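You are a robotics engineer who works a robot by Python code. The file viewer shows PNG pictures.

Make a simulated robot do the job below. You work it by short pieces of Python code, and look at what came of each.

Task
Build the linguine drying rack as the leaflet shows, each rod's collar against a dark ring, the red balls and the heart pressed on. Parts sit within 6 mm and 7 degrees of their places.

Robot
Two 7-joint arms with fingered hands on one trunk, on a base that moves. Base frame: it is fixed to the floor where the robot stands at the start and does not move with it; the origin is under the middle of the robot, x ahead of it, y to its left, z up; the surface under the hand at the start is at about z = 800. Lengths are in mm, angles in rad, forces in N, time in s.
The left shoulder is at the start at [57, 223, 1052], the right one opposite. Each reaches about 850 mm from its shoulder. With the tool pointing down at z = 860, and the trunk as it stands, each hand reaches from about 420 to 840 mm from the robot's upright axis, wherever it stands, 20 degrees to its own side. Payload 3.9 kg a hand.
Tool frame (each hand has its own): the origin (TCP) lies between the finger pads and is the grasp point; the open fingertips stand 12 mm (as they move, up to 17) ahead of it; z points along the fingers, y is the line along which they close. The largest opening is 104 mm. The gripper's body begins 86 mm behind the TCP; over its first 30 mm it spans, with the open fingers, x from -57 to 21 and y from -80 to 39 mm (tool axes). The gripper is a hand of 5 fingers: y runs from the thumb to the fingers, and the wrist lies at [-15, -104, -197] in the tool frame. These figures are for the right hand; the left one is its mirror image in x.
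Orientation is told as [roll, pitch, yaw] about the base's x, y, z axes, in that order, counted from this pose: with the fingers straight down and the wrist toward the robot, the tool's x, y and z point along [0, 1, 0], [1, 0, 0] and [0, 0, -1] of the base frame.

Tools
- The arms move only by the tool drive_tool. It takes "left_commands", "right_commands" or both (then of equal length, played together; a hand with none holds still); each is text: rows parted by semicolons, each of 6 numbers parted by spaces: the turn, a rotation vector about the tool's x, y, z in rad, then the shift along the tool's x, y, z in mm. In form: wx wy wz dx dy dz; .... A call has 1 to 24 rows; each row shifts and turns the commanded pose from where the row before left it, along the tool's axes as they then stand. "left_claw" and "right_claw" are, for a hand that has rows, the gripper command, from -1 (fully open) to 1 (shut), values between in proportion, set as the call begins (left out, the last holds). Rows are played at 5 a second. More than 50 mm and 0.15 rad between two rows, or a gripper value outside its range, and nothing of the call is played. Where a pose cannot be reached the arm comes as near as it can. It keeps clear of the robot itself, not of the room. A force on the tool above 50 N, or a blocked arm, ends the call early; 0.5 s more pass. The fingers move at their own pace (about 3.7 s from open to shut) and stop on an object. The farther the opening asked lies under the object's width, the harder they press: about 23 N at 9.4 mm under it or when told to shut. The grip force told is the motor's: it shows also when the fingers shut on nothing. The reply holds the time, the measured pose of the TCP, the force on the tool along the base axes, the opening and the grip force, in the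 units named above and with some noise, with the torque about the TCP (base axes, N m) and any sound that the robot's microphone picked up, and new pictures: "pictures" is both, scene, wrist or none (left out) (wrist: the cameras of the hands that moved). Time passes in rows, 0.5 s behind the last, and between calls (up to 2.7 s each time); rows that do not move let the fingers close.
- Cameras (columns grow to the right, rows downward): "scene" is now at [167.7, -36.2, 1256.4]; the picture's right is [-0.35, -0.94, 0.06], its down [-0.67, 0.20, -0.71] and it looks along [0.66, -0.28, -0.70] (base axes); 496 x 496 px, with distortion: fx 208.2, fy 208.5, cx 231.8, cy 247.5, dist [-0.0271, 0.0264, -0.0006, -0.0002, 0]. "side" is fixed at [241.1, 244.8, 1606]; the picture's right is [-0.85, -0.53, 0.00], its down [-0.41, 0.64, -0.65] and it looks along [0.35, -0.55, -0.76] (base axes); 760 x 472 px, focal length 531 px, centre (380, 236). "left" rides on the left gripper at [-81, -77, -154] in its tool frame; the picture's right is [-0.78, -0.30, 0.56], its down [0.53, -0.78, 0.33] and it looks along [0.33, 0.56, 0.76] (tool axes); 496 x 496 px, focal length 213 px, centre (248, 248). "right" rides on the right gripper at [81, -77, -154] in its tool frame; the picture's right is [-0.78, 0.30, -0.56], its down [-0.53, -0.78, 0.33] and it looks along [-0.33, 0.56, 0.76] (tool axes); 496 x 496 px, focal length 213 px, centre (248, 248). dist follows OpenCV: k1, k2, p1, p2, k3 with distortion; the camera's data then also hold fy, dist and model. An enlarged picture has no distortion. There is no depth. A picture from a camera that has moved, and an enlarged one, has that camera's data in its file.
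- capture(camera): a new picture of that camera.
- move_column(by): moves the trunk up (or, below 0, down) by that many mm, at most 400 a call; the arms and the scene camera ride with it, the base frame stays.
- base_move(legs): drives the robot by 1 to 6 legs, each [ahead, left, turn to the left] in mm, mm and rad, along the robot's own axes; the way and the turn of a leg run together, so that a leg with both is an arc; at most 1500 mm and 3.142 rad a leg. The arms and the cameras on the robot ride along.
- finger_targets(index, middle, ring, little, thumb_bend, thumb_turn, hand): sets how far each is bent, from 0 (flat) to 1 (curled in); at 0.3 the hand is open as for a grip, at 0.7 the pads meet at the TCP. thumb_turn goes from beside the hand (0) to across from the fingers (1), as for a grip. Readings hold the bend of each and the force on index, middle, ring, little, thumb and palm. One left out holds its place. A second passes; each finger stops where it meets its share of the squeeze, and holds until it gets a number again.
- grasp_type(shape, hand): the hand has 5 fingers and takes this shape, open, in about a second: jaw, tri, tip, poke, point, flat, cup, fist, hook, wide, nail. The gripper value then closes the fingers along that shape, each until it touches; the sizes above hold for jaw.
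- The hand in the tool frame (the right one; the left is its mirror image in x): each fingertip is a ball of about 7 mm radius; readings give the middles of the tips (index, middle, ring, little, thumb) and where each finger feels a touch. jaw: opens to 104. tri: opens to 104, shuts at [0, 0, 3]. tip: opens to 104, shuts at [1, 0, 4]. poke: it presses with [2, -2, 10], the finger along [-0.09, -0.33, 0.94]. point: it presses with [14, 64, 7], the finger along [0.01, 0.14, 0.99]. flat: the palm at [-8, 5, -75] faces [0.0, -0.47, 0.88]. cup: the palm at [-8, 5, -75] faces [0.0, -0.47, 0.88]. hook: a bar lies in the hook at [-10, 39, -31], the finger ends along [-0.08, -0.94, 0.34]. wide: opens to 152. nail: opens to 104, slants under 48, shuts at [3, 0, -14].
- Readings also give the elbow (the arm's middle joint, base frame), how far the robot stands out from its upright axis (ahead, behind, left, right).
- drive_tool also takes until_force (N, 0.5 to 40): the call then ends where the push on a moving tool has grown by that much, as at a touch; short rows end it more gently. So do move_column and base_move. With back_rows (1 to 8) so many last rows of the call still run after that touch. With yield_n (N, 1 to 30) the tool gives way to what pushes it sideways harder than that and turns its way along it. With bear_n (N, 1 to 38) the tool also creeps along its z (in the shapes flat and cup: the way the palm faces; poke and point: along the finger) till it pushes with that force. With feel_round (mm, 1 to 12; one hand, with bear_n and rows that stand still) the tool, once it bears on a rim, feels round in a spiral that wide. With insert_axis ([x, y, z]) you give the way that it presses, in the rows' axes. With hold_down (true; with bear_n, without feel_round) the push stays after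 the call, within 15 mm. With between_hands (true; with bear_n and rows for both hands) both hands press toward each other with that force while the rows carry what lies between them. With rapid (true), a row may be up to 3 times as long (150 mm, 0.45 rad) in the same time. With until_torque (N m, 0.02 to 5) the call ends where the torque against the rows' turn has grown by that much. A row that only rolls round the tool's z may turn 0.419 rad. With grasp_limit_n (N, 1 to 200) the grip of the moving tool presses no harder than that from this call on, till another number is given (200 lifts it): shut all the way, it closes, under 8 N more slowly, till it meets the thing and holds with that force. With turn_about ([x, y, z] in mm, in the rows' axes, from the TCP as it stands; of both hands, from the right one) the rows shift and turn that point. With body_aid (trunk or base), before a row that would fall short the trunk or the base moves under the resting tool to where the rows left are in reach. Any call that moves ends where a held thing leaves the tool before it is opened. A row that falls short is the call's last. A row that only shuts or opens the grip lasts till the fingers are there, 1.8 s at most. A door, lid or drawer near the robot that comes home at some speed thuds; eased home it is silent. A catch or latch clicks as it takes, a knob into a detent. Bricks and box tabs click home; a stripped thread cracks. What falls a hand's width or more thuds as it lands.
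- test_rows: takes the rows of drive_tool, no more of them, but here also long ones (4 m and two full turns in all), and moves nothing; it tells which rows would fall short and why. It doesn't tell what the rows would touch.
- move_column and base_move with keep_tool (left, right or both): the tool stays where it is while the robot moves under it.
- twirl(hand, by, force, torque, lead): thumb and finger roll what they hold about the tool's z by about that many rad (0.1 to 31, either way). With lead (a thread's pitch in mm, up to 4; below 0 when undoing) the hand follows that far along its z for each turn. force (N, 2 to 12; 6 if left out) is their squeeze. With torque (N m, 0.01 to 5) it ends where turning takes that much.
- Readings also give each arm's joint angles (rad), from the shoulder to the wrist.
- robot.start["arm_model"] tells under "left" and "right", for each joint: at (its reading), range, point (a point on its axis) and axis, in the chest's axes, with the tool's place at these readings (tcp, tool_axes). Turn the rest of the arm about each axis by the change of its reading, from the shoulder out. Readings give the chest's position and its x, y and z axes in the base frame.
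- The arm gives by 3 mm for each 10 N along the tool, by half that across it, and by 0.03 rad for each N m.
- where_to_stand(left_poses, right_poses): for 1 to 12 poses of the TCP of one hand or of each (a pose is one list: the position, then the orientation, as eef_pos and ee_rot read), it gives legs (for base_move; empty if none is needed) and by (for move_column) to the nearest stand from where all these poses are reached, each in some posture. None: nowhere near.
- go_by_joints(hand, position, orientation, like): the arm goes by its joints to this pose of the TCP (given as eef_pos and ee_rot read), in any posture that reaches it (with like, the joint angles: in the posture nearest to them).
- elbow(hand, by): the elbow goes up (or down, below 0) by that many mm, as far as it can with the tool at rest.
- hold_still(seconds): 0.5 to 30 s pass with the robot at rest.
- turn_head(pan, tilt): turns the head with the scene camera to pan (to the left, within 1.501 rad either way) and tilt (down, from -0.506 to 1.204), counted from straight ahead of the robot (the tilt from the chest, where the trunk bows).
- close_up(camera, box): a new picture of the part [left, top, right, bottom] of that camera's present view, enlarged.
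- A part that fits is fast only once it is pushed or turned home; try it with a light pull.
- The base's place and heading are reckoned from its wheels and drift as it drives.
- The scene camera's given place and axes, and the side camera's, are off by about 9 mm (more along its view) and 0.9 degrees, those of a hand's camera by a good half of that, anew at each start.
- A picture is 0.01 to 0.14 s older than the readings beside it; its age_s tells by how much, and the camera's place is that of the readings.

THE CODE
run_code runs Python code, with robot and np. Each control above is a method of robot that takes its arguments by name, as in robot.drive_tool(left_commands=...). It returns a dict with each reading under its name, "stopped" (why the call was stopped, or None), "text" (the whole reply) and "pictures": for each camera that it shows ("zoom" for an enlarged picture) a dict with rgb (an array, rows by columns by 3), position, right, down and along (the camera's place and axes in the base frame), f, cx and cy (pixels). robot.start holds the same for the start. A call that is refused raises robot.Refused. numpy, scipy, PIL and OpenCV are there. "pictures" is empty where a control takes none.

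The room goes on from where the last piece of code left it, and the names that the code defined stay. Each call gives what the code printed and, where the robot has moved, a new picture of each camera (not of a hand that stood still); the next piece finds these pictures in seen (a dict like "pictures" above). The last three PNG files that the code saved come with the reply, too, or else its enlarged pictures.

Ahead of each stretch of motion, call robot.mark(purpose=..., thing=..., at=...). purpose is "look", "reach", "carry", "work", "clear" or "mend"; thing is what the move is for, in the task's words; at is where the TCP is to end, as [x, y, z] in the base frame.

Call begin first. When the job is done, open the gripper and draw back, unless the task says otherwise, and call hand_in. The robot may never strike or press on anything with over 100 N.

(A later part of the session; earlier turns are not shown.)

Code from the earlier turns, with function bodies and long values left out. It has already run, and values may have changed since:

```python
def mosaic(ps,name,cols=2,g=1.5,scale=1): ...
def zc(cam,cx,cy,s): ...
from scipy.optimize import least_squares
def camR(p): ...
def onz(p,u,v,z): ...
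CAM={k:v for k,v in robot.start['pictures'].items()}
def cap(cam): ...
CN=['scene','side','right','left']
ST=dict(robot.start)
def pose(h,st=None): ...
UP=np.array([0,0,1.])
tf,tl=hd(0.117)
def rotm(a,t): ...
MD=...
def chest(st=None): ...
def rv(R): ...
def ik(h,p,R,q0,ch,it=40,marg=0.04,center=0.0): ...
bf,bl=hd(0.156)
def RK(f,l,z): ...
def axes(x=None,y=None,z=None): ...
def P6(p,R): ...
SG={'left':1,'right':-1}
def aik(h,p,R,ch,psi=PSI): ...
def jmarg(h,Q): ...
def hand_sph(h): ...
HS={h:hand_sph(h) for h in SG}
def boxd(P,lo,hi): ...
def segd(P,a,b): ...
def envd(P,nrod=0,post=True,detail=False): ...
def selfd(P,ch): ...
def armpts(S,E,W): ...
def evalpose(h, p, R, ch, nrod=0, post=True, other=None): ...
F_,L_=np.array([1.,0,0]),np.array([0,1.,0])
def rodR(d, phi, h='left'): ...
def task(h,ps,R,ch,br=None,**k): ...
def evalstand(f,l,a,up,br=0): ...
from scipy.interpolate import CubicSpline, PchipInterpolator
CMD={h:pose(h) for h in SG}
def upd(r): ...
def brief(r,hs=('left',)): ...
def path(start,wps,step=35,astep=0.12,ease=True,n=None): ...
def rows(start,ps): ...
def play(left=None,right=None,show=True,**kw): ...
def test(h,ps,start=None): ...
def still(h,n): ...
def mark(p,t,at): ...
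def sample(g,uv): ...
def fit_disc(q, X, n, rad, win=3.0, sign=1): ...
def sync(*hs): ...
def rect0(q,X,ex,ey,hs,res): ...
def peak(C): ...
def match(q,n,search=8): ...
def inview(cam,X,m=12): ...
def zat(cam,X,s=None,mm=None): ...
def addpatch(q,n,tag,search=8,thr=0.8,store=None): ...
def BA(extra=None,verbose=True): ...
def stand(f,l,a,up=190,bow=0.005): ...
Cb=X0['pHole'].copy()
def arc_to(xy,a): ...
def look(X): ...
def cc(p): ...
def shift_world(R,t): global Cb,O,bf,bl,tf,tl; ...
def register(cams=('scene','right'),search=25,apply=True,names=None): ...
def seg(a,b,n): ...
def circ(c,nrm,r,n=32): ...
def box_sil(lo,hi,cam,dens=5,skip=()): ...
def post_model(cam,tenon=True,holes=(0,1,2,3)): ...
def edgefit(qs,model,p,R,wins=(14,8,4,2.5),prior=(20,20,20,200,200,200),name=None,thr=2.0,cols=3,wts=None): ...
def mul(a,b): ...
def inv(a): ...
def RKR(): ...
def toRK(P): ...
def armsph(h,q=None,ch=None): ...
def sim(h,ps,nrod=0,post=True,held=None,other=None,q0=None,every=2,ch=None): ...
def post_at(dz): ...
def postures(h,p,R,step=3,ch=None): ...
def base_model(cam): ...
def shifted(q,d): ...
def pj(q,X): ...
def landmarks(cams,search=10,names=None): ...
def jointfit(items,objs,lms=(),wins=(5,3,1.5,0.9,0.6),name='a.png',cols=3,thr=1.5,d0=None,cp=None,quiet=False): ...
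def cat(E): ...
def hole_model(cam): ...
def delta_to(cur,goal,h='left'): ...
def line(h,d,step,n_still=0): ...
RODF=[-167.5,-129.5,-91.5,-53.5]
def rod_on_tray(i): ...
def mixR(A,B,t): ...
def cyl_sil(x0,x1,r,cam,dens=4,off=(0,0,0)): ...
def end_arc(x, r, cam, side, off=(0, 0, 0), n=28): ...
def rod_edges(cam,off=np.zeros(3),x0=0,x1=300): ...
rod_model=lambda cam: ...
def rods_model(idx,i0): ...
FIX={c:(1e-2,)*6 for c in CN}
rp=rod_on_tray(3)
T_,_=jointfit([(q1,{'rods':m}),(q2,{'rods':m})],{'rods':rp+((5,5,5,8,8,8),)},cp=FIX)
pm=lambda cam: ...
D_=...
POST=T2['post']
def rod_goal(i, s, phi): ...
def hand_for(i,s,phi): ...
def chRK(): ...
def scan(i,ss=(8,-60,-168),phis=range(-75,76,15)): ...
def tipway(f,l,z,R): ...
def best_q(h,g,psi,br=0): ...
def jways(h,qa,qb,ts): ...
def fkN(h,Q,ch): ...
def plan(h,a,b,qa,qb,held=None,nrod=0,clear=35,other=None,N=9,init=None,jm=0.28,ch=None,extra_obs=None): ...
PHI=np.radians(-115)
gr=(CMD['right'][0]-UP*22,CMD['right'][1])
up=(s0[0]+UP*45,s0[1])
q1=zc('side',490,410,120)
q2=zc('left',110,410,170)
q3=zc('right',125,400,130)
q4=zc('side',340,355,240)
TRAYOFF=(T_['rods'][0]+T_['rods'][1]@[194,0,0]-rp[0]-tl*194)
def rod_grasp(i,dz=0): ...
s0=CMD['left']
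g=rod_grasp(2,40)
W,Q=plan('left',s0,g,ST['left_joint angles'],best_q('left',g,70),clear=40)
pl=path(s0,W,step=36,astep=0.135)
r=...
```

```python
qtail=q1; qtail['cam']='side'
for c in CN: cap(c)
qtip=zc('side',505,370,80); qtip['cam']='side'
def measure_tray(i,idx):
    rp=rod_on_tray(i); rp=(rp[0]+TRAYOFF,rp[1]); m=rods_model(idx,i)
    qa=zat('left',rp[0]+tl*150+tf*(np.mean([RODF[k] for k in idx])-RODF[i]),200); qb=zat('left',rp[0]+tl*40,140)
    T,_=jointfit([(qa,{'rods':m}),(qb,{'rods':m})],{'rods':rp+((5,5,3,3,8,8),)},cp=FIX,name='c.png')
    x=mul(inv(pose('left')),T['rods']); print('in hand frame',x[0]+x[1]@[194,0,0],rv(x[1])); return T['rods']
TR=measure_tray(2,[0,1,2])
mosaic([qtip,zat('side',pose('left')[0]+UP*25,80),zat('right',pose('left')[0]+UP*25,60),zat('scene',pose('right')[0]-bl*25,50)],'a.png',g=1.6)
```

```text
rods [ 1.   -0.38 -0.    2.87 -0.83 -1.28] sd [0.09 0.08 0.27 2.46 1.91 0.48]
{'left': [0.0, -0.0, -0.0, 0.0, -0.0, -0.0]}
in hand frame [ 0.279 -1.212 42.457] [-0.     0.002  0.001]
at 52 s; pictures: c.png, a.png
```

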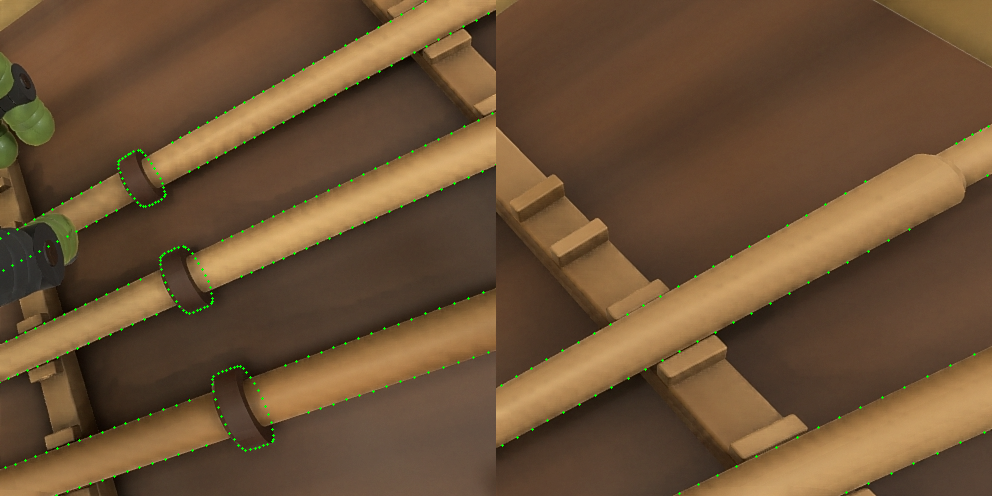

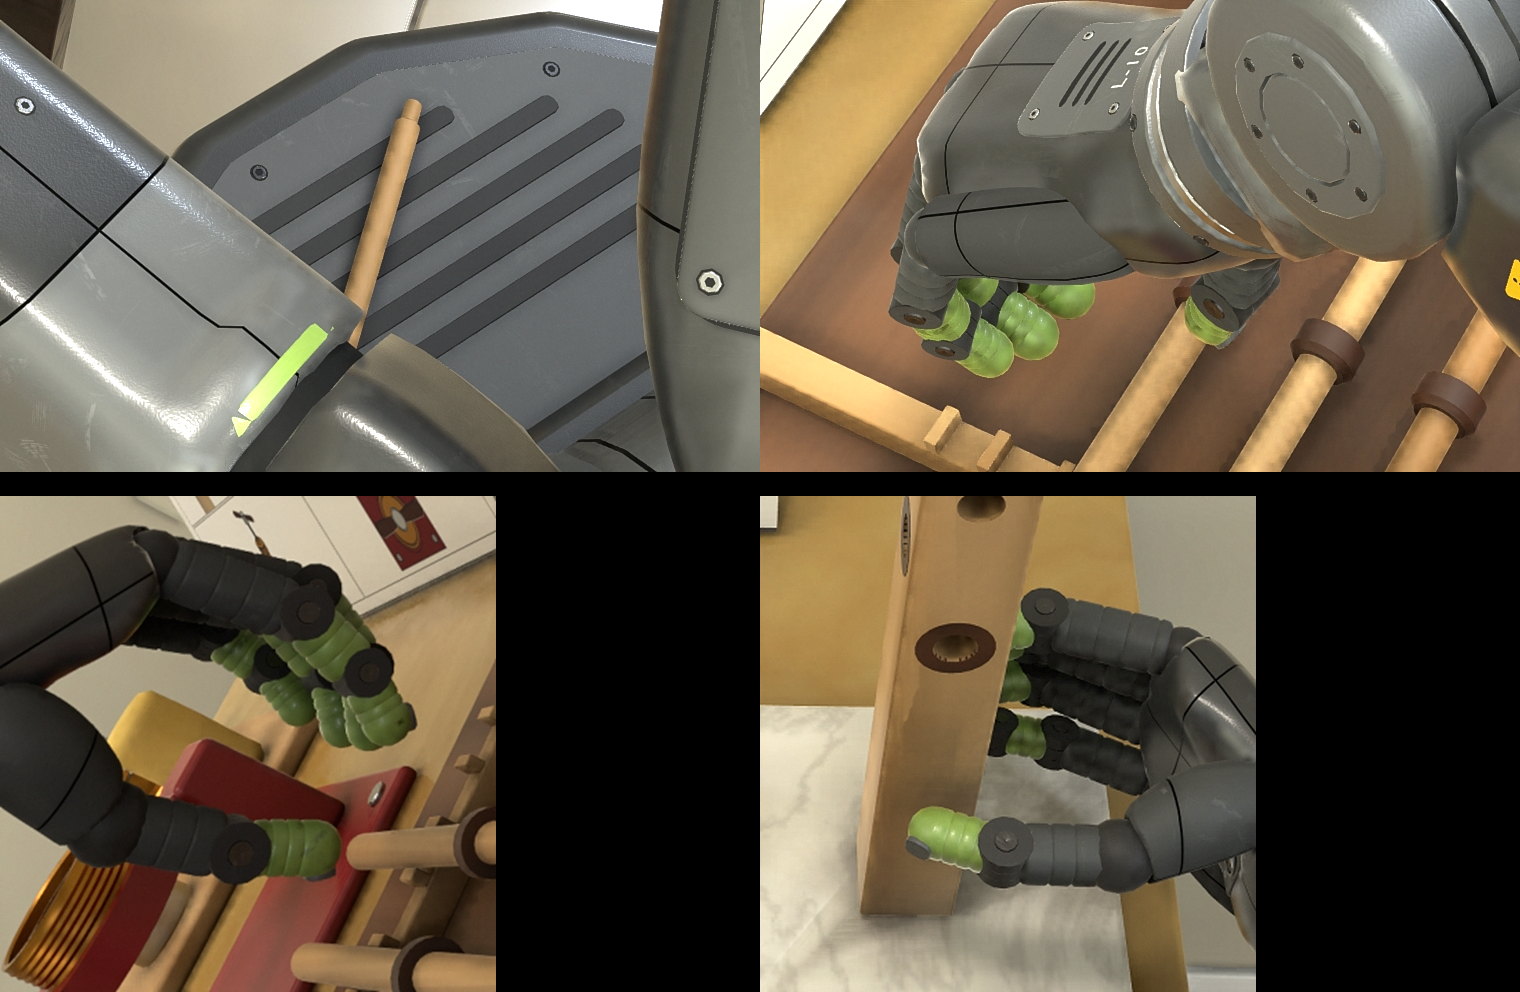

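```python
RIN=(np.array([-194,-0.5,0.5]),np.eye(3))
def descend(TR):
    goal=delta_to(pose('left'),mul(TR,inv(RIN))); goal=(goal[0],CMD['left'][1]); d=goal[0]-CMD['left'][0]
    ps=path(CMD['left'],[(CMD['left'][0]+d*[1,1,0.55],goal[1]),goal],step=14); return play(left=ps+[ps[-1]],until_force=8)
def inhand(guess=None,name=None):
    cap('left'); w=mul(pose('left'),guess or RIN); qa=zat('left',w[0]+w[1]@[150,0,0],110); qb=zat('left',w[0]+w[1]@[55,0,0],150); m=lambda cam:rod_edges(cam,x1=177)
    T,_=jointfit([(qa,{'r':m}),(qb,{'r':m})],{'r':w+((5,10,10,.1,60,60),)},cp=FIX,name=name,quiet=True,wins=(6,4,3,1.5,.9,.6))
    c=cc(CAM['left']); Tc=(c['position'],camR(c)); x=mul(CAMT['left'],mul(inv(Tc),T['r']))
    print('rod at grip',(x[0]+x[1]@[194,0,0]).round(2),'tip',x[0].round(2),'touch',ST.get('left_touch'),'\n   tips',ST['left_fingertips']); return x
CAMT={h:mul(inv(pose(h)),(cc(CAM[h])['position'],camR(cc(CAM[h])))) for h in SG}; print(CAMT)
r=descend(TR); x=inhand()
r=play(left=still('left',3),left_claw=1.0,grasp_limit_n=9); x=inhand(x)
mark('carry','rod 1',hand_for(0,-168,PHI)[0])
r=play(left=line('left',UP*12,4)); x=inhand(x)
r=upd(robot.hold_still(seconds=2)); brief(r); x=inhand(x,'a.png')
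```

```text
{'left': (array([ -79.618,  -69.974, -143.068]), array([[-0.782,  0.528,  0.332],
       [-0.289, -0.779,  0.557],
       [ 0.553,  0.339,  0.761]])), 'right': (array([  82.187,  -82.108, -160.104]), array([[-0.779, -0.537, -0.325],
       [ 0.301, -0.773,  0.558],
       [-0.551,  0.337,  0.763]]))}
t 54.5 stopped: None {"left joints allow a turn about the tool's z of": [3.665, -4.363]}
  left pos [573.3 -55.7 826.7] rpy [-0.003  0.003  0.123] err [-0.2  0.2 -1.1] [-0.003  0.003  0.002] F [0.4, -0.2, 0.7] T [-0.04, -0.04, 0.04] w 22.0 gf 0.1 ff [0.1, 0.0, 0.0, 0.0, 0.1, 0.0]
    q [-0.801, 0.483, 0.726, 2.046, 0.611, -0.944, 0.326] elbow [167.1, -23.4, 1042.1] chest [136.8, -440.8, 1249.5]
rod at grip [0.14 0.8  0.15] tip [-193.84   -0.91   -2.38] touch [[-9.7, 7.2, 3.7], [10.7, 6.1, 5.0], [25.7, 3.5, 3.9], None, [-1.4, -5.4, 3.1]] 
   tips [[-6.9, 19.3, 3.4], [10.9, 19.3, 3.8], [28.1, 18.8, 0.2], [43.2, 20.7, -11.9], [0.7, -19.6, 3.2]]
t 56.0 stopped: None {'left_mean force': [0.73, 0.32, -0.13], 'left_touch': [[-6.6, 5.8, 1.7], [10.8, 6.7, 2.9], [26.8, 5.4, 0.6], None, [-0.4, -6.0, 2.0]], 'right_mean force': [0.04, 0.13, 0.0], "left joints allow a turn about the tool's z of": [3.665, -4.363]}
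  left pos [573.7 -55.8 826.7] rpy [-0.003  0.003  0.121] err [ 0.2  0.1 -1.1] [-0.003  0.003  0.   ] F [1.9, 1.3, -0.7] T [-0.06, 0.02, -0.1] w 6.1 gf 9.1 ff [4.2, 2.4, 3.0, 0.0, 8.1, 0.1]
    q [-0.803, 0.483, 0.724, 2.046, 0.611, -0.942, 0.325] elbow [167.1, -23.4, 1042.1] chest [137.2, -440.7, 1249.5]
rod at grip [-0.19  0.07 -0.55] tip [-194.15    0.11   -4.44] touch [[-6.6, 5.8, 1.7], [10.8, 6.7, 2.9], [26.8, 5.4, 0.6], None, [-0.4, -6.0, 2.0]] 
   tips [[-6.7, 9.8, 4.1], [11.5, 11.0, 4.4], [27.6, 10.9, 0.7], [43.6, 7.5, -13.0], [0.1, -11.3, 2.9]]
t 57.2 stopped: None {'left_touch': [[-6.0, 5.3, 2.9], [10.1, 3.8, 2.0], [26.7, 3.0, 0.0], None, [-1.4, -6.0, 2.1]], "left joints allow a turn about the tool's z of": [3.665, -4.363]}
  left pos [575.3 -55.6 839.2] rpy [-0.003  0.003  0.123] err [ 1.8  0.3 -0.6] [-0.003  0.003  0.002] F [0.2, 1.3, 0.1] T [-0.05, 0.02, 0.0] w 5.5 gf 9.6 ff [5.0, 1.7, 1.1, 0.0, 8.0, 0.0]
    q [-0.81, 0.494, 0.747, 2.072, 0.625, -0.97, 0.335] elbow [170.1, -26.6, 1043.0] chest [136.8, -440.8, 1249.5]
rod at grip [-0.74  0.07 -0.61] tip [-193.86   18.49    0.53] touch [[-6.0, 5.3, 2.9], [10.1, 3.8, 2.0], [26.7, 3.0, 0.0], None, [-1.4, -6.0, 2.1]] 
   tips [[-5.6, 10.9, 4.0], [10.8, 9.4, 3.9], [28.2, 8.5, -0.1], [43.6, 7.5, -13.0], [-0.9, -11.2, 3.3]]
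t 59.2 stopped: None {'left_mean force': [0.01, 0.03, -0.37], 'left_touch': [[-6.1, 6.6, 3.2], [10.2, 4.6, 1.9], [27.2, 3.3, 0.2], None, [0.0, -5.3, 1.9]], 'right_mean force': [-0.04, 0.16, -0.06]}
  left pos [575.4 -55.7 839.1] rpy [-0.003  0.001  0.123] err [ 1.9  0.2 -0.7] [-0.003  0.001  0.002] F [0.0, -0.7, -0.8] T [0.02, -0.03, 0.01] w 5.5 gf 8.7 ff [4.9, 1.8, 1.3, 0.0, 8.1, 0.0]
    q [-0.81, 0.494, 0.747, 2.072, 0.625, -0.97, 0.335] elbow [170.1, -26.6, 1043.0] chest [136.8, -440.8, 1249.5]
rod at grip [ 0.36  0.23 -0.18] tip [-192.9    17.15   -0.6 ] touch [[-6.1, 6.6, 3.2], [10.2, 4.6, 1.9], [27.2, 3.3, 0.2], None, [0.0, -5.3, 1.9]] 
   tips [[-5.6, 10.9, 4.0], [10.8, 9.4, 3.9], [28.2, 8.5, -0.1], [43.6, 7.5, -13.0], [-0.9, -11.2, 3.3]]
at 59 s; pictures: scene, left, side, a.png
```

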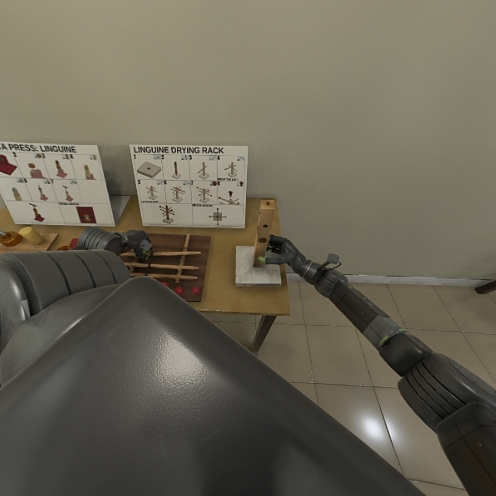

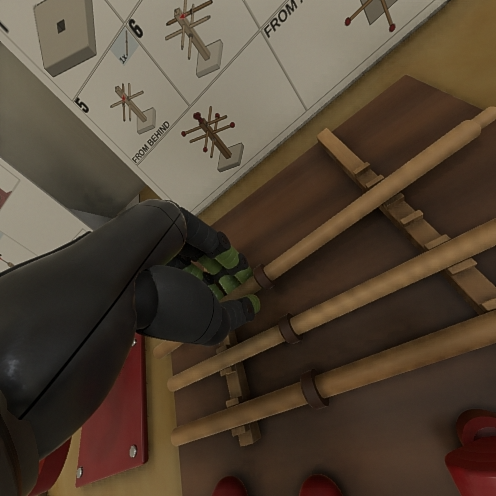

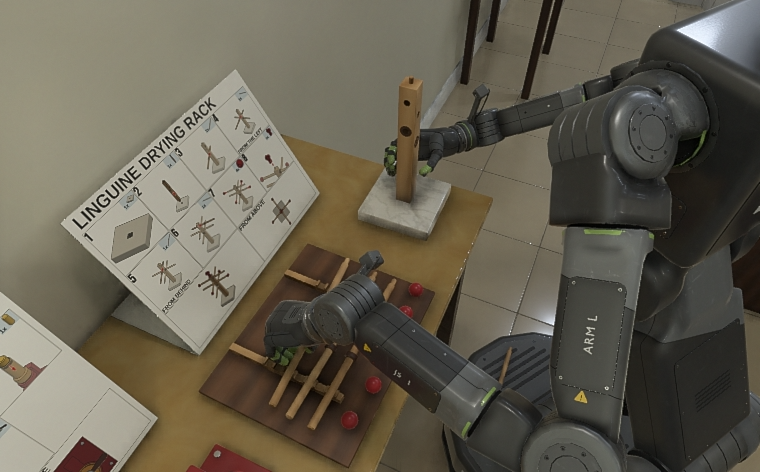

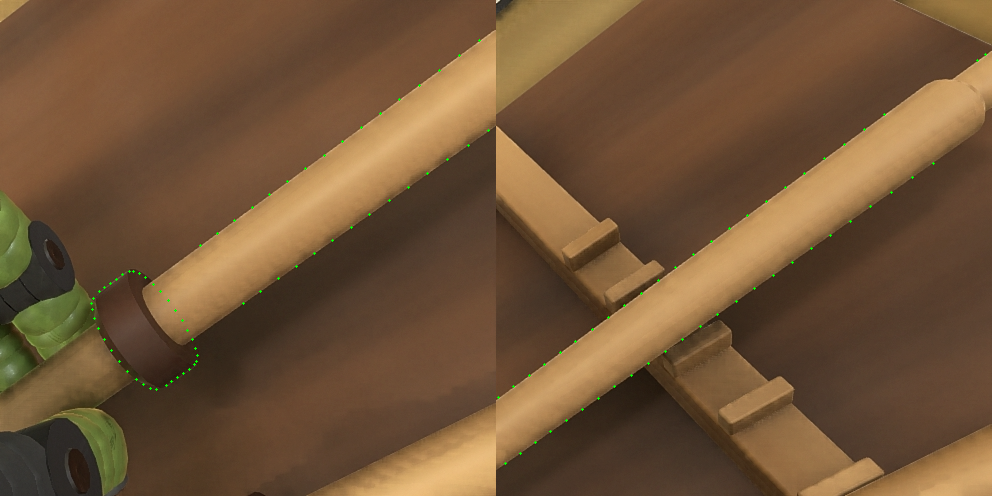

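```python
def plan(h,a,b,qa,qb,held=None,nrod=0,clear=35,other=None,N=9,init=None,jm=0.28,ch=None,extra_obs=None,cost=None,env=None,selff=None):
    ch=ch or chest(); other=armsph('left' if h=='right' else 'right') if other is None else other
    if extra_obs is not None: other=np.r_[other,extra_obs]
    H=HS[h] if held is None else np.r_[HS[h],held]; rad=np.r_[[55,52,58,45,40,40],H[:,3]]
    qa=ik(h,*a,qa,ch)[0]; qb=ik(h,*b,qb,ch)[0]; tk=np.linspace(0,1,N); ts=np.linspace(0,1,33); B=CubicSpline(tk,np.eye(N),bc_type='natural')(ts)
    def clr(Q):
        x,R,P=fkN(h,Q,ch); S,E,W=P[:,1:2],P[:,3:4],P[:,5:6]
        A=np.concatenate([S+np.array([.35,.7,1])[:,None]*(E-S),E+np.array([.25,.5,.75])[:,None]*(W-E),x[:,None]+np.einsum('nij,kj->nki',R,H[:,:3])],1)
        d1=envd(toRK(A),nrod)-rad; d2=(np.linalg.norm(A[:,:,None]-other[:,:3],axis=-1)-other[:,3]).min(2)-rad; d3=(selff or selfd)(A,ch)-rad; d3[:,0]=99
        return x,R,np.minimum(np.minimum(d1,d2),d3)
    c0=clr(np.array([qa,qb]))[2]; need=np.minimum(clear,np.minimum(c0[0]+250*ts[:,None],c0[1]+250*(1-ts[:,None])))
    rng=MD[h]['rng']; jl=lambda Q:np.minimum(Q-rng[:,0],rng[:,1]-Q); jn=np.minimum(jm,np.minimum(jl(qa)+ts[:,None],jl(qb)+1-ts[:,None]))
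    def res(v):
        Q=B@np.r_[qa,v,qb].reshape(N,7); x,R,c=clr(Q)
        return np.concatenate([np.diff(Q,axis=0).ravel()*3,np.diff(x,axis=0).ravel()/40,np.diff(R,axis=0).ravel()*4,np.sqrt((np.maximum(need-c,0)**2).sum(1)+1e-6)/4,np.maximum(jn-jl(Q),0).ravel()*15]+([cost(x,R,Q)] if cost else []))
    K=np.array([qa]+list(init or [])+[qb]); Q0=np.stack([np.interp(tk,np.linspace(0,1,len(K)),K[:,i]) for i in range(7)],1)
    s=least_squares(res,Q0[1:-1].ravel(),max_nfev=40); Q=B@np.r_[qa,s.x,qb].reshape(N,7); x,R,c=clr(Q)
    print('plan cost %.1f, lack of room %.1f, joint margin %.2f, length %.0f'%(s.cost,(need-c).max(),jl(Q).min(),np.linalg.norm(np.diff(x,axis=0),axis=1).sum()))
    return [(x[i],R[i]) for i in range(4,32,4)]+[b],Q
RIN0=RIN; RIN=x
def rodh(x): return np.array([np.r_[x[0]+x[1][:,0]*a,7.] for a in list(range(3,160,14))+[250,275,297]])
RODH=rodh(RIN); PHI=np.radians(-118)
sync('left'); s0=CMD['left']; up=(s0[0]+UP*30,s0[1]); g=hand_for(0,12,PHI)
W,Q=plan('left',up,g,ST['left_joint angles'],best_q('left',g,28),RODH,clear=42,jm=0.2,cost=lambda x,R,Q:np.maximum(np.abs(R[:,2,0])-0.45,0)*4)
pl=path(s0,[up]+W,step=30,astep=0.115); ins=path(g,[hand_for(0,-170,PHI)],step=45,ease=False)
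print([int(np.degrees(np.arcsin(R[2,0]))) for p,R in pl])
ql=sim('left',pl+ins,held=RODH,every=2); print(len(pl)); test('left',pl[1::2]+[pl[-1]]+ins)
```

```text
plan cost 33.1, lack of room 4.1, joint margin 0.12, length 926
[0, 0, -2, -4, -7, -9, -10, -10, -9, -9, -10, -11, -13, -16, -18, -21, -24, -26, -28, -29, -30, -30, -31, -31, -31, -31, -30, -29, -29, -30, -33, -34, -35, -35, -35, -34, -32, -29, -26, -21, -16, -12, -10, -8, -6, -4, -4]
0 [ 24. 391. 854.] [-0.81  0.5   0.78  2.11  0.64 -1.02  0.33] m0.35  [(5, 'tray', 10), (40, 'table', 10), (59, 'valve', 38)]
2 [ 53. 372. 893.] [-0.72  0.52  0.83  2.14  0.68 -1.09  0.34] m0.37  [(44, 'tray', 38), (77, 'valve', 38), (79, 'table', 38)]
4 [ 99. 340. 908.] [-0.57  0.54  0.77  2.09  0.66 -1.04  0.35] m0.42  [(51, 'tray', 38), (86, 'table', 38), (99, 'self', 0)]
6 [132. 301. 916.] [-0.49  0.55  0.7   2.02  0.74 -0.87  0.24] m0.49  [(52, 'tray', 38), (76, 'leaf', 38), (86, 'table', 38)]
8 [126. 278. 898.] [-0.56  0.63  0.63  1.94  1.   -0.71 -0.02] m0.58  [(43, 'tray', 38), (53, 'leaf', 38), (69, 'table', 38)]
10 [109. 250. 897.] [-0.56  0.76  0.57  1.92  1.18 -0.79 -0.14] m0.59  [(41, 'tray', 37), (53, 'leaf', 38), (63, 'post', 24)]
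12 [ 68. 216. 908.] [-0.54  0.87  0.52  2.    1.23 -0.99 -0.03] m0.52  [(40, 'tray', 38), (44, 'post', 24), (64, 'other', 24)]
14 [ 21. 185. 921.] [-0.47  0.97  0.42  2.07  1.29 -1.17  0.17] m0.44  [(45, 'tray', 38), (58, 'post', 26), (80, 'table', 38)]
16 [-22. 161. 928.] [-0.36  1.05  0.27  2.11  1.37 -1.28  0.38] m0.41  [(45, 'tray', 38), (69, 'post', 28), (80, 'table', 38)]
18 [-65. 140. 933.] [-0.28  1.07  0.14  2.15  1.43 -1.34  0.63] m0.37  [(45, 'tray', 38), (70, 'heart', 38), (80, 'post', 30)]
20 [-103.  124.  935.] [-0.3   1.05  0.11  2.2   1.46 -1.35  0.85] m0.31  [(45, 'tray', 38), (57, 'heart', 38), (80, 'table', 38)]
22 [-134.  113.  939.] [-0.39  1.01  0.13  2.24  1.51 -1.32  1.03] m0.27  [(51, 'tray', 38), (73, 'heart', 38), (82, 'other', 24)]
24 [-158.  106.  942.] [-0.49  0.95  0.18  2.25  1.58 -1.28  1.12] m0.26  [(70, 'tray', 13), (82, 'other', 24), (85, 'post', 25)]
26 [-177.  101.  950.] [-0.59  0.87  0.23  2.25  1.67 -1.25  1.18] m0.26  [(67, 'post', 24), (77, 'tray', 17), (87, 'self', 38)]
28 [-208.  108.  942.] [-0.77  0.74  0.29  2.29  1.67 -1.19  1.14] m0.23  [(49, 'self', 38), (67, 'tray', 17), (72, 'post', 24)]
30 [-219.  128.  909.] [-0.91  0.61  0.34  2.27  1.59 -1.12  0.97] m0.24  [(50, 'self', 38), (50, 'tray', 17), (61, 'table', 13)]
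32 [-195.  128.  914.] [-0.95  0.46  0.41  2.27  1.6  -1.05  0.97] m0.20  [(39, 'post', 24), (47, 'self', 38), (47, 'tray', 17)]
34 [-169.  126.  920.] [-0.94  0.33  0.45  2.26  1.61 -0.99  1.02] m0.21  [(42, 'tray', 17), (51, 'self', 38), (52, 'post', 24)]
36 [-144.  123.  927.] [-0.91  0.2   0.46  2.26  1.62 -0.93  1.11] m0.24  [(39, 'tray', 17), (59, 'heart', 16), (61, 'table', 13)]
38 [-122.  120.  936.] [-0.89  0.1   0.47  2.26  1.61 -0.88  1.23] m0.25  [(40, 'tray', 17), (62, 'heart', 16), (65, 'self', 1)]
40 [-127.  106.  951.] [-0.88  0.06  0.44  2.28  1.65 -0.89  1.37] m0.23  [(55, 'self', 1), (55, 'tray', 16), (79, 'table', 17)]
42 [-163.   62.  964.] [-0.87  0.05  0.31  2.32  1.61 -0.94  1.45] m0.19  [(51, 'self', 1), (57, 'post', 28), (86, 'tray', 16)]
44 [-202.   19.  975.] [-0.86  0.03  0.16  2.35  1.54 -0.95  1.5 ] m0.16  [(2, 'post', 24), (39, 'self', 19), (58, 'other', 24)]
46 [-221.   -0.  981.] [-0.86  0.03  0.07  2.36  1.51 -0.94  1.52] m0.16  [(7, 'post', 24), (23, 'self', 19), (56, 'other', 24)]
48 [-148.   -0.  980.] [-0.64  0.14  0.16  2.26  1.54 -0.96  1.68] m0.25  [(-22, 'post', 27), (49, 'other', 26), (62, 'self', 1)]
50 [-76.  -0. 980.] [-0.44  0.24  0.22  2.12  1.6  -1.    1.77] m0.39  [(-19, 'post', 32), (37, 'other', 11), (70, 'heart', 21)]
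51 [-39.  -0. 980.] [-0.34  0.29  0.23  2.03  1.63 -1.02  1.78] m0.48  [(-20, 'post', 35), (12, 'other', 11), (67, 'heart', 5)]
47
every row is in reach
at 59 s; pictures: scene, side
```

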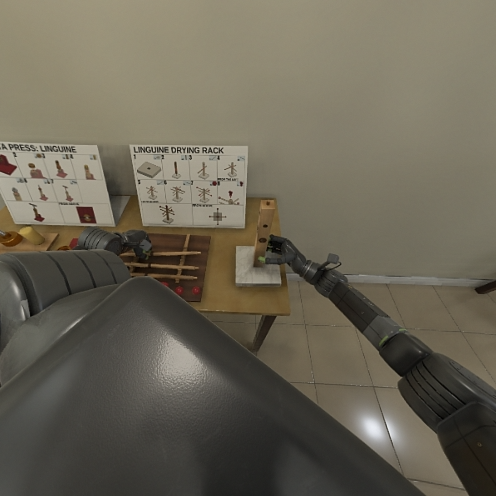

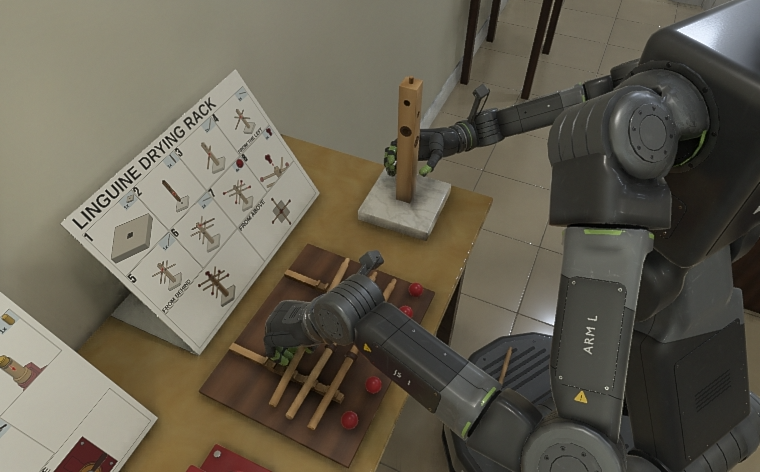

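```python
def rodway(f,l,z,yaw,tilt,phi):
    R=RKR()@rotm([0,0,1],np.radians(yaw))@rotm([1,0,0],-np.radians(tilt))@rodR(-L_,np.radians(phi)); return RK(f,l,z),R@RIN[1].T
pl=path(s0,[up,rodway(-45,225,955,30,38,-68),rodway(-185,105,955,68,30,-110),g],step=32,astep=0.12)
ql=sim('left',pl+ins,held=RODH,every=2); print(len(pl)); test('left',pl[1::2]+[pl[-1]]+ins)
```

```text
0 [ 24. 391. 855.] [-0.81  0.5   0.78  2.11  0.64 -1.02  0.33] m0.34  [(7, 'tray', 10), (42, 'table', 10), (59, 'valve', 38)]
2 [ 18. 372. 907.] [-0.8   0.59  0.92  2.17  0.89 -1.26  0.36] m0.35  [(53, 'tray', 38), (79, 'valve', 38), (88, 'table', 38)]
4 [  7. 341. 928.] [-0.72  0.67  0.95  2.12  1.12 -1.45  0.42] m0.39  [(60, 'tray', 38), (95, 'table', 38), (97, 'heart', 10)]
6 [ -6. 310. 941.] [-0.65  0.71  0.92  2.05  1.31 -1.56  0.5 ] m0.45  [(58, 'tray', 38), (93, 'table', 38), (94, 'heart', 36)]
8 [-19. 278. 949.] [-0.59  0.74  0.85  1.97  1.48 -1.61  0.58] m0.40  [(55, 'tray', 38), (65, 'heart', 38), (90, 'table', 38)]
10 [-34. 246. 954.] [-0.54  0.73  0.77  1.91  1.64 -1.62  0.66] m0.39  [(30, 'heart', 38), (51, 'tray', 38), (80, 'post', 24)]
12 [-54. 214. 955.] [-0.51  0.67  0.68  1.87  1.77 -1.6   0.72] m0.41  [(17, 'heart', 38), (46, 'tray', 38), (69, 'post', 24)]
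14 [-101.  176.  955.] [-0.57  0.53  0.62  1.95  1.84 -1.54  0.8 ] m0.46  [(46, 'heart', 17), (53, 'post', 24), (55, 'tray', 13)]
16 [-153.  140.  955.] [-0.66  0.37  0.55  2.06  1.85 -1.46  0.87] m0.45  [(37, 'post', 24), (49, 'heart', 19), (49, 'tray', 17)]
18 [-189.   95.  955.] [-0.72  0.21  0.43  2.14  1.8  -1.36  0.98] m0.37  [(19, 'post', 24), (25, 'self', 38), (49, 'heart', 21)]
20 [-206.   54.  962.] [-0.77  0.09  0.32  2.22  1.71 -1.23  1.17] m0.29  [(4, 'post', 24), (19, 'self', 38), (65, 'heart', 21)]
22 [-218.   17.  974.] [-0.83 -0.02  0.19  2.32  1.56 -1.1   1.39] m0.20  [(5, 'post', 24), (33, 'self', 1), (68, 'other', 24)]
24 [-221.   -0.  981.] [-0.85 -0.05  0.12  2.36  1.48 -1.02  1.51] m0.16  [(7, 'post', 24), (23, 'self', 19), (56, 'other', 24)]
26 [-148.   -0.  980.] [-0.63  0.08  0.2   2.26  1.52 -1.03  1.68] m0.25  [(-22, 'post', 27), (47, 'self', 1), (49, 'other', 26)]
28 [-76.  -0. 980.] [-0.43  0.19  0.25  2.12  1.57 -1.06  1.77] m0.39  [(-19, 'post', 32), (37, 'other', 11), (70, 'heart', 21)]
29 [-39.  -0. 980.] [-0.33  0.24  0.27  2.03  1.6  -1.08  1.79] m0.48  [(-20, 'post', 35), (12, 'other', 11), (66, 'heart', 5)]
25
every row is in reach
at 59 s; pictures: scene, side
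```

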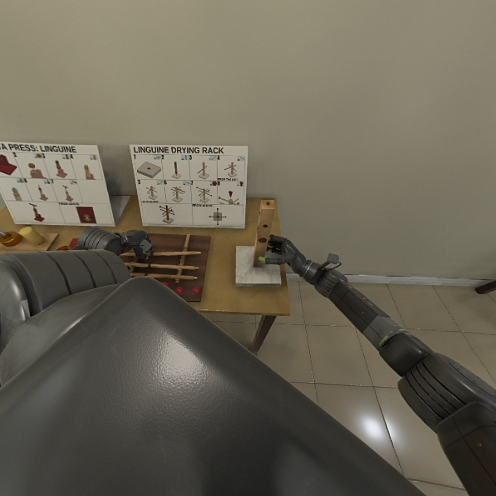

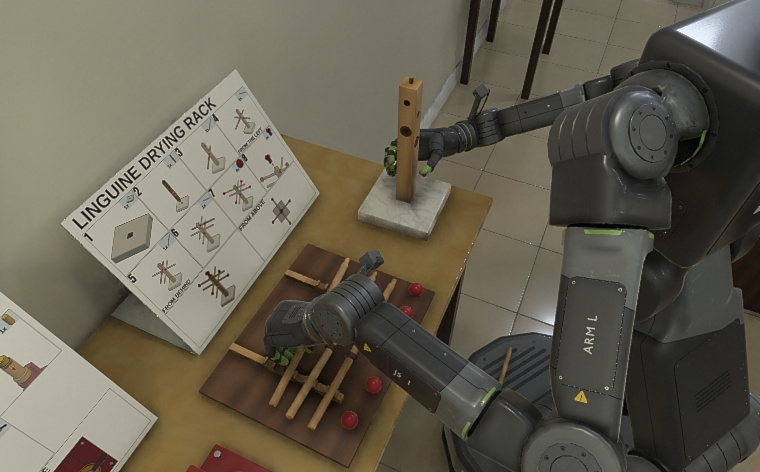

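```python
g=hand_for(0,15,PHI)
pl=path(s0,[up,rodway(-40,220,972,28,38,-70),rodway(-190,85,950,62,38,-108),g],step=32,astep=0.12)
ql=sim('left',pl,held=RODH,every=2)
if test('left',pl):
    r=play(left=pl[:11]); x=inhand(x)
    if not r['stopped'] and np.linalg.norm(x[0]-RIN[0])<7:
        r=play(left=pl[11:]+[pl[-1]]); x=inhand(x)
```

```text
0 [ 24. 391. 855.] [-0.81  0.5   0.78  2.11  0.64 -1.02  0.33] m0.34  [(7, 'tray', 10), (42, 'table', 10), (59, 'valve', 38)]
2 [ 19. 374. 910.] [-0.79  0.6   0.93  2.17  0.88 -1.27  0.37] m0.34  [(58, 'tray', 38), (78, 'valve', 38), (93, 'table', 38)]
4 [ 10. 345. 936.] [-0.72  0.69  0.96  2.12  1.12 -1.48  0.44] m0.39  [(69, 'tray', 38), (99, 'self', 0), (104, 'heart', 10)]
6 [ -1. 314. 952.] [-0.64  0.76  0.93  2.04  1.32 -1.6   0.52] m0.41  [(72, 'tray', 38), (99, 'self', 0), (106, 'heart', 36)]
8 [-13. 282. 963.] [-0.58  0.8   0.86  1.96  1.51 -1.65  0.61] m0.36  [(71, 'tray', 38), (81, 'heart', 38), (95, 'post', 24)]
10 [-27. 249. 970.] [-0.53  0.8   0.76  1.89  1.68 -1.65  0.67] m0.36  [(51, 'heart', 38), (69, 'tray', 38), (78, 'post', 24)]
12 [-45. 212. 972.] [-0.48  0.76  0.65  1.84  1.82 -1.62  0.72] m0.39  [(34, 'heart', 38), (62, 'post', 24), (63, 'tray', 38)]
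14 [-90. 170. 965.] [-0.52  0.62  0.57  1.92  1.88 -1.55  0.76] m0.46  [(39, 'post', 24), (54, 'heart', 38), (54, 'tray', 38)]
16 [-141.  132.  957.] [-0.59  0.48  0.49  2.03  1.86 -1.46  0.77] m0.48  [(22, 'post', 24), (56, 'tray', 17), (58, 'heart', 19)]
18 [-187.   90.  950.] [-0.66  0.31  0.38  2.11  1.8  -1.35  0.81] m0.40  [(34, 'post', 24), (43, 'self', 38), (47, 'heart', 21)]
20 [-205.   53.  953.] [-0.71  0.2   0.28  2.16  1.74 -1.23  0.96] m0.35  [(23, 'post', 24), (24, 'self', 38), (45, 'heart', 21)]
22 [-216.   27.  961.] [-0.77  0.11  0.2   2.23  1.66 -1.12  1.16] m0.28  [(13, 'post', 24), (27, 'self', 38), (71, 'heart', 21)]
24 [-223.    7.  973.] [-0.83  0.03  0.12  2.31  1.56 -1.01  1.39] m0.20  [(9, 'post', 24), (31, 'self', 19), (68, 'other', 25)]
26 [-224.   -0.  981.] [-0.87  0.01  0.08  2.36  1.5  -0.95  1.51] m0.16  [(10, 'post', 24), (20, 'self', 19), (57, 'other', 24)]
every row is in reach
t 62.0 stopped: None {'left_touch': [[-6.3, 6.7, 3.7], [11.6, 5.5, 2.0], [27.4, 4.3, 1.0], None, [0.1, -6.1, 2.7]], "left joints allow a turn about the tool's z of": [2.094, -2.269]}
  left pos [ 544.1 -203.9  969.5] rpy [-0.938  0.709 -0.273] err [-3.3  0.1 -0.4] [0.003 0.003 0.   ] F [-0.3, 0.7, -0.6] T [0.0, 0.0, 0.0] w 6.1 gf 9.0 ff [5.4, 1.8, 1.4, 0.0, 8.4, 0.0]
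    q [-0.639, 0.866, 0.771, 1.895, 1.747, -1.55, 0.656] elbow [281.5, 21.9, 1081.5] chest [136.5, -439.6, 1250.7]
rod at grip [ 0.15  0.05 -0.7 ] tip [-193.37   13.46   -3.57] touch [[-6.3, 6.7, 3.7], [11.6, 5.5, 2.0], [27.4, 4.3, 1.0], None, [0.1, -6.1, 2.7]] 
   tips [[-6.1, 9.5, 4.6], [10.8, 9.4, 3.9], [26.9, 9.3, 0.0], [43.6, 7.5, -13.0], [0.1, -10.8, 2.7]]
t 65.6 stopped: None {'left_touch': [[-6.1, 6.1, 2.9], [10.4, 4.6, 2.0], [27.5, 3.6, 0.8], None, [-0.4, -6.6, 0.6]], "left joints allow a turn about the tool's z of": [0.698, -2.443]}
  left pos [ 389.1 -481.5  978.7] rpy [-2.983  1.079 -1.236] err [-3.  -0.4 -2. ] [ 0.005  0.001 -0.005] F [0.0, -0.4, -0.6] T [-0.01, 0.04, -0.02] w 7.0 gf 9.2 ff [5.3, 1.5, 0.9, 0.0, 7.6, 0.0]
    q [-0.883, 0.23, -0.031, 2.356, 1.581, -0.719, 1.501] elbow [90.2, -89.0, 1034.2] chest [135.3, -440.7, 1251.0]
rod at grip [ 0.15 -0.08 -1.27] tip [-193.08   17.13   -2.83] touch [[-6.1, 6.1, 2.9], [10.4, 4.6, 2.0], [27.5, 3.6, 0.8], None, [-0.4, -6.6, 0.6]] 
   tips [[-6.1, 9.5, 4.6], [10.8, 9.4, 3.9], [26.9, 9.3, 0.0], [43.6, 7.5, -13.0], [-1.8, -10.6, 3.2]]
at 66 s; pictures: scene, left, side, 442_zoom.png, 445_zoom.png, 446_zoom.png
```

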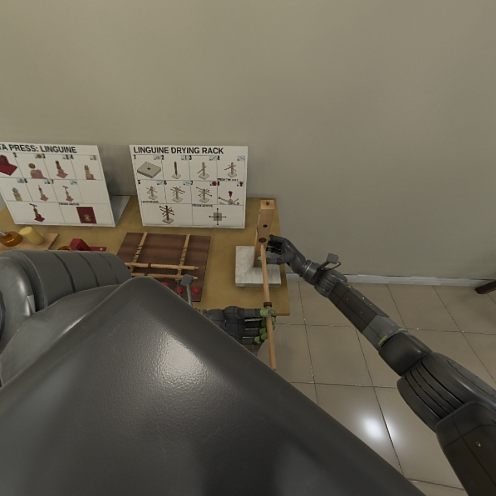

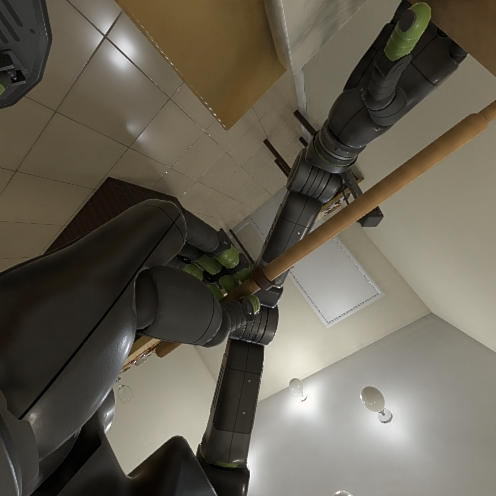

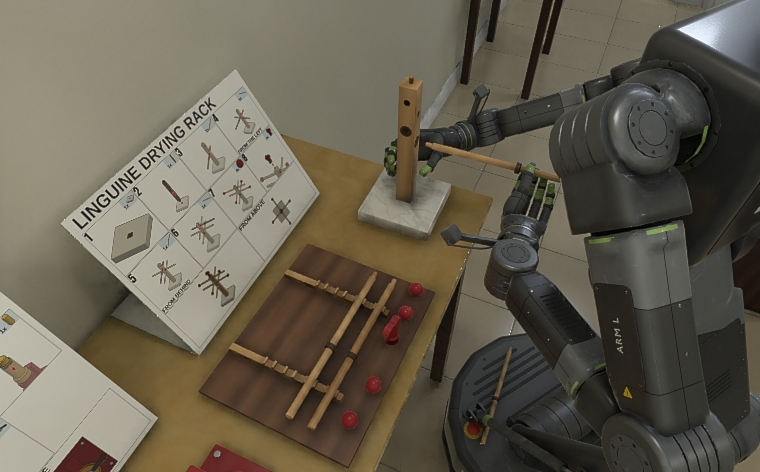

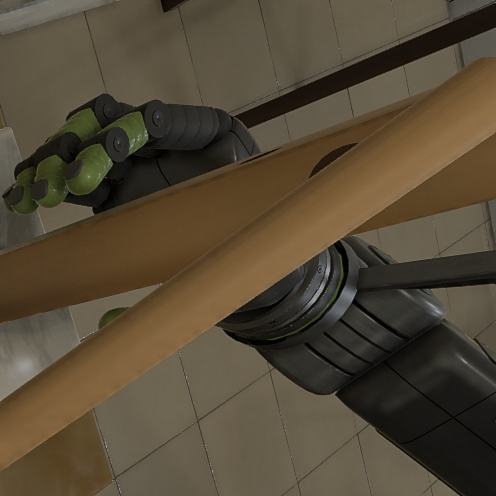

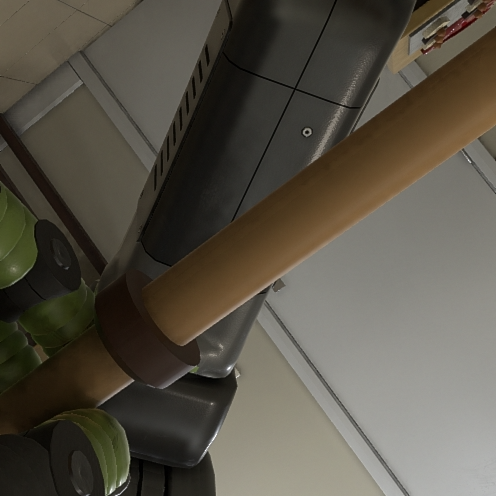

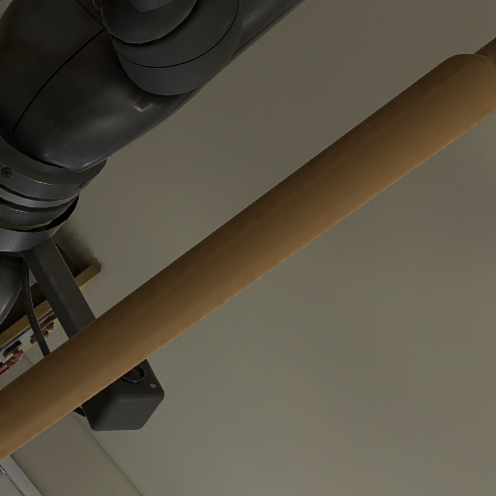

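```python
def meas_rod(i,x,cams=('scene','side','right'),lm=True,name='a.png',x0=0,wins=(7,5,3,1.5,0.9,0.6)):
    global D_,POST
    for c in CN: cap(c)
    w=mul(pose('left'),x); H=rod_goal(i,0,0)[0]; items=[]; rm=lambda cam:rod_edges(cam,x0=x0)
    for c in cams:
        items.append((zat(c,(H+w[0])/2,mm=110),{'rod':rm,'post':pm}))
    for c in cams:
        items.append((zat(c,(Cb+UP*180) if c=='right' else w[0]+w[1][:,0]*110,mm=330 if c!='side' else 260),{'rod':rm,'post':pm}))
    lms=landmarks(cams) if lm else ()
    T,D=jointfit(items,{'rod':w+((6,8,8,.1,40,40),),'post':POST+((2,2,.5,2,2,6),)},lms,d0=D_,wins=wins,name=name); D_.update(D); POST=T['post']
    G=rod_goal(i,0,0); rel=mul(inv(G),T['rod']); print('tip before face %.2f, side %.2f, below %.2f; slope'%tuple(rel[0]),rel[1][1:,0].round(4))
    return T['rod']
ROD=meas_rod(0,x)
q=zc('side',497,397,105); q['cam']='side'; sd=cc(CAM['side']); a=onz(sd,510.5,347.5,0);b=onz(sd,482.5,444,0); k=300/np.linalg.norm(a-b); a=sd['position']+(a-sd['position'])*k; b=sd['position']+(b-sd['position'])*k
ex=(b-a)/300
T,_=jointfit([(q,{'r':rod_model})],{'r':(a,axes(x=ex,z=-UP),(10,10,30,.1,25,30))},cp=FIX,name='b.png'); FR=T['r']
def toRob(P):
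    x_,y_,h=ST['robot x, y, heading']; return (np.asarray(P)-[x_,y_,0])@rotm([0,0,1],h)
print('fallen rod, robot frame: tip',toRob(FR[0]),'tail',toRob(FR[0]+300*FR[1][:,0])); qdeck=q
```

```text
rod [ 1.55 -3.98  1.75 -0.   -7.16  3.03] sd [0.31 0.32 0.28 0.1  0.78 1.22]
post [-0.26  0.15  0.36 -0.23  0.51  0.86] sd [0.3  0.27 0.27 0.74 0.74 1.62]
{'right': [-6.2, -0.7, 0.5, -1.5, 3.6, 5.2], 'scene': [-2.0, -0.7, -0.1, -1.4, 1.6, 2.6], 'side': [-0.2, 0.1, -0.1, 0.0, 0.3, 0.1]}
tip before face 19.19, side 1.35, below -0.89; slope [-0.007 -0.004]
r [ 11.06  -0.36 -19.39  -0.    34.68   5.29] sd [2.51 0.19 4.   0.1  6.75 0.59]
{'side': [0.0, -0.0, 0.0, 0.0, 0.0, -0.0]}
fallen rod, robot frame: tip [209.889 -58.079 246.255] tail [ 37.008 186.879 256.656]
at 66 s; pictures: a.png, b.png
```

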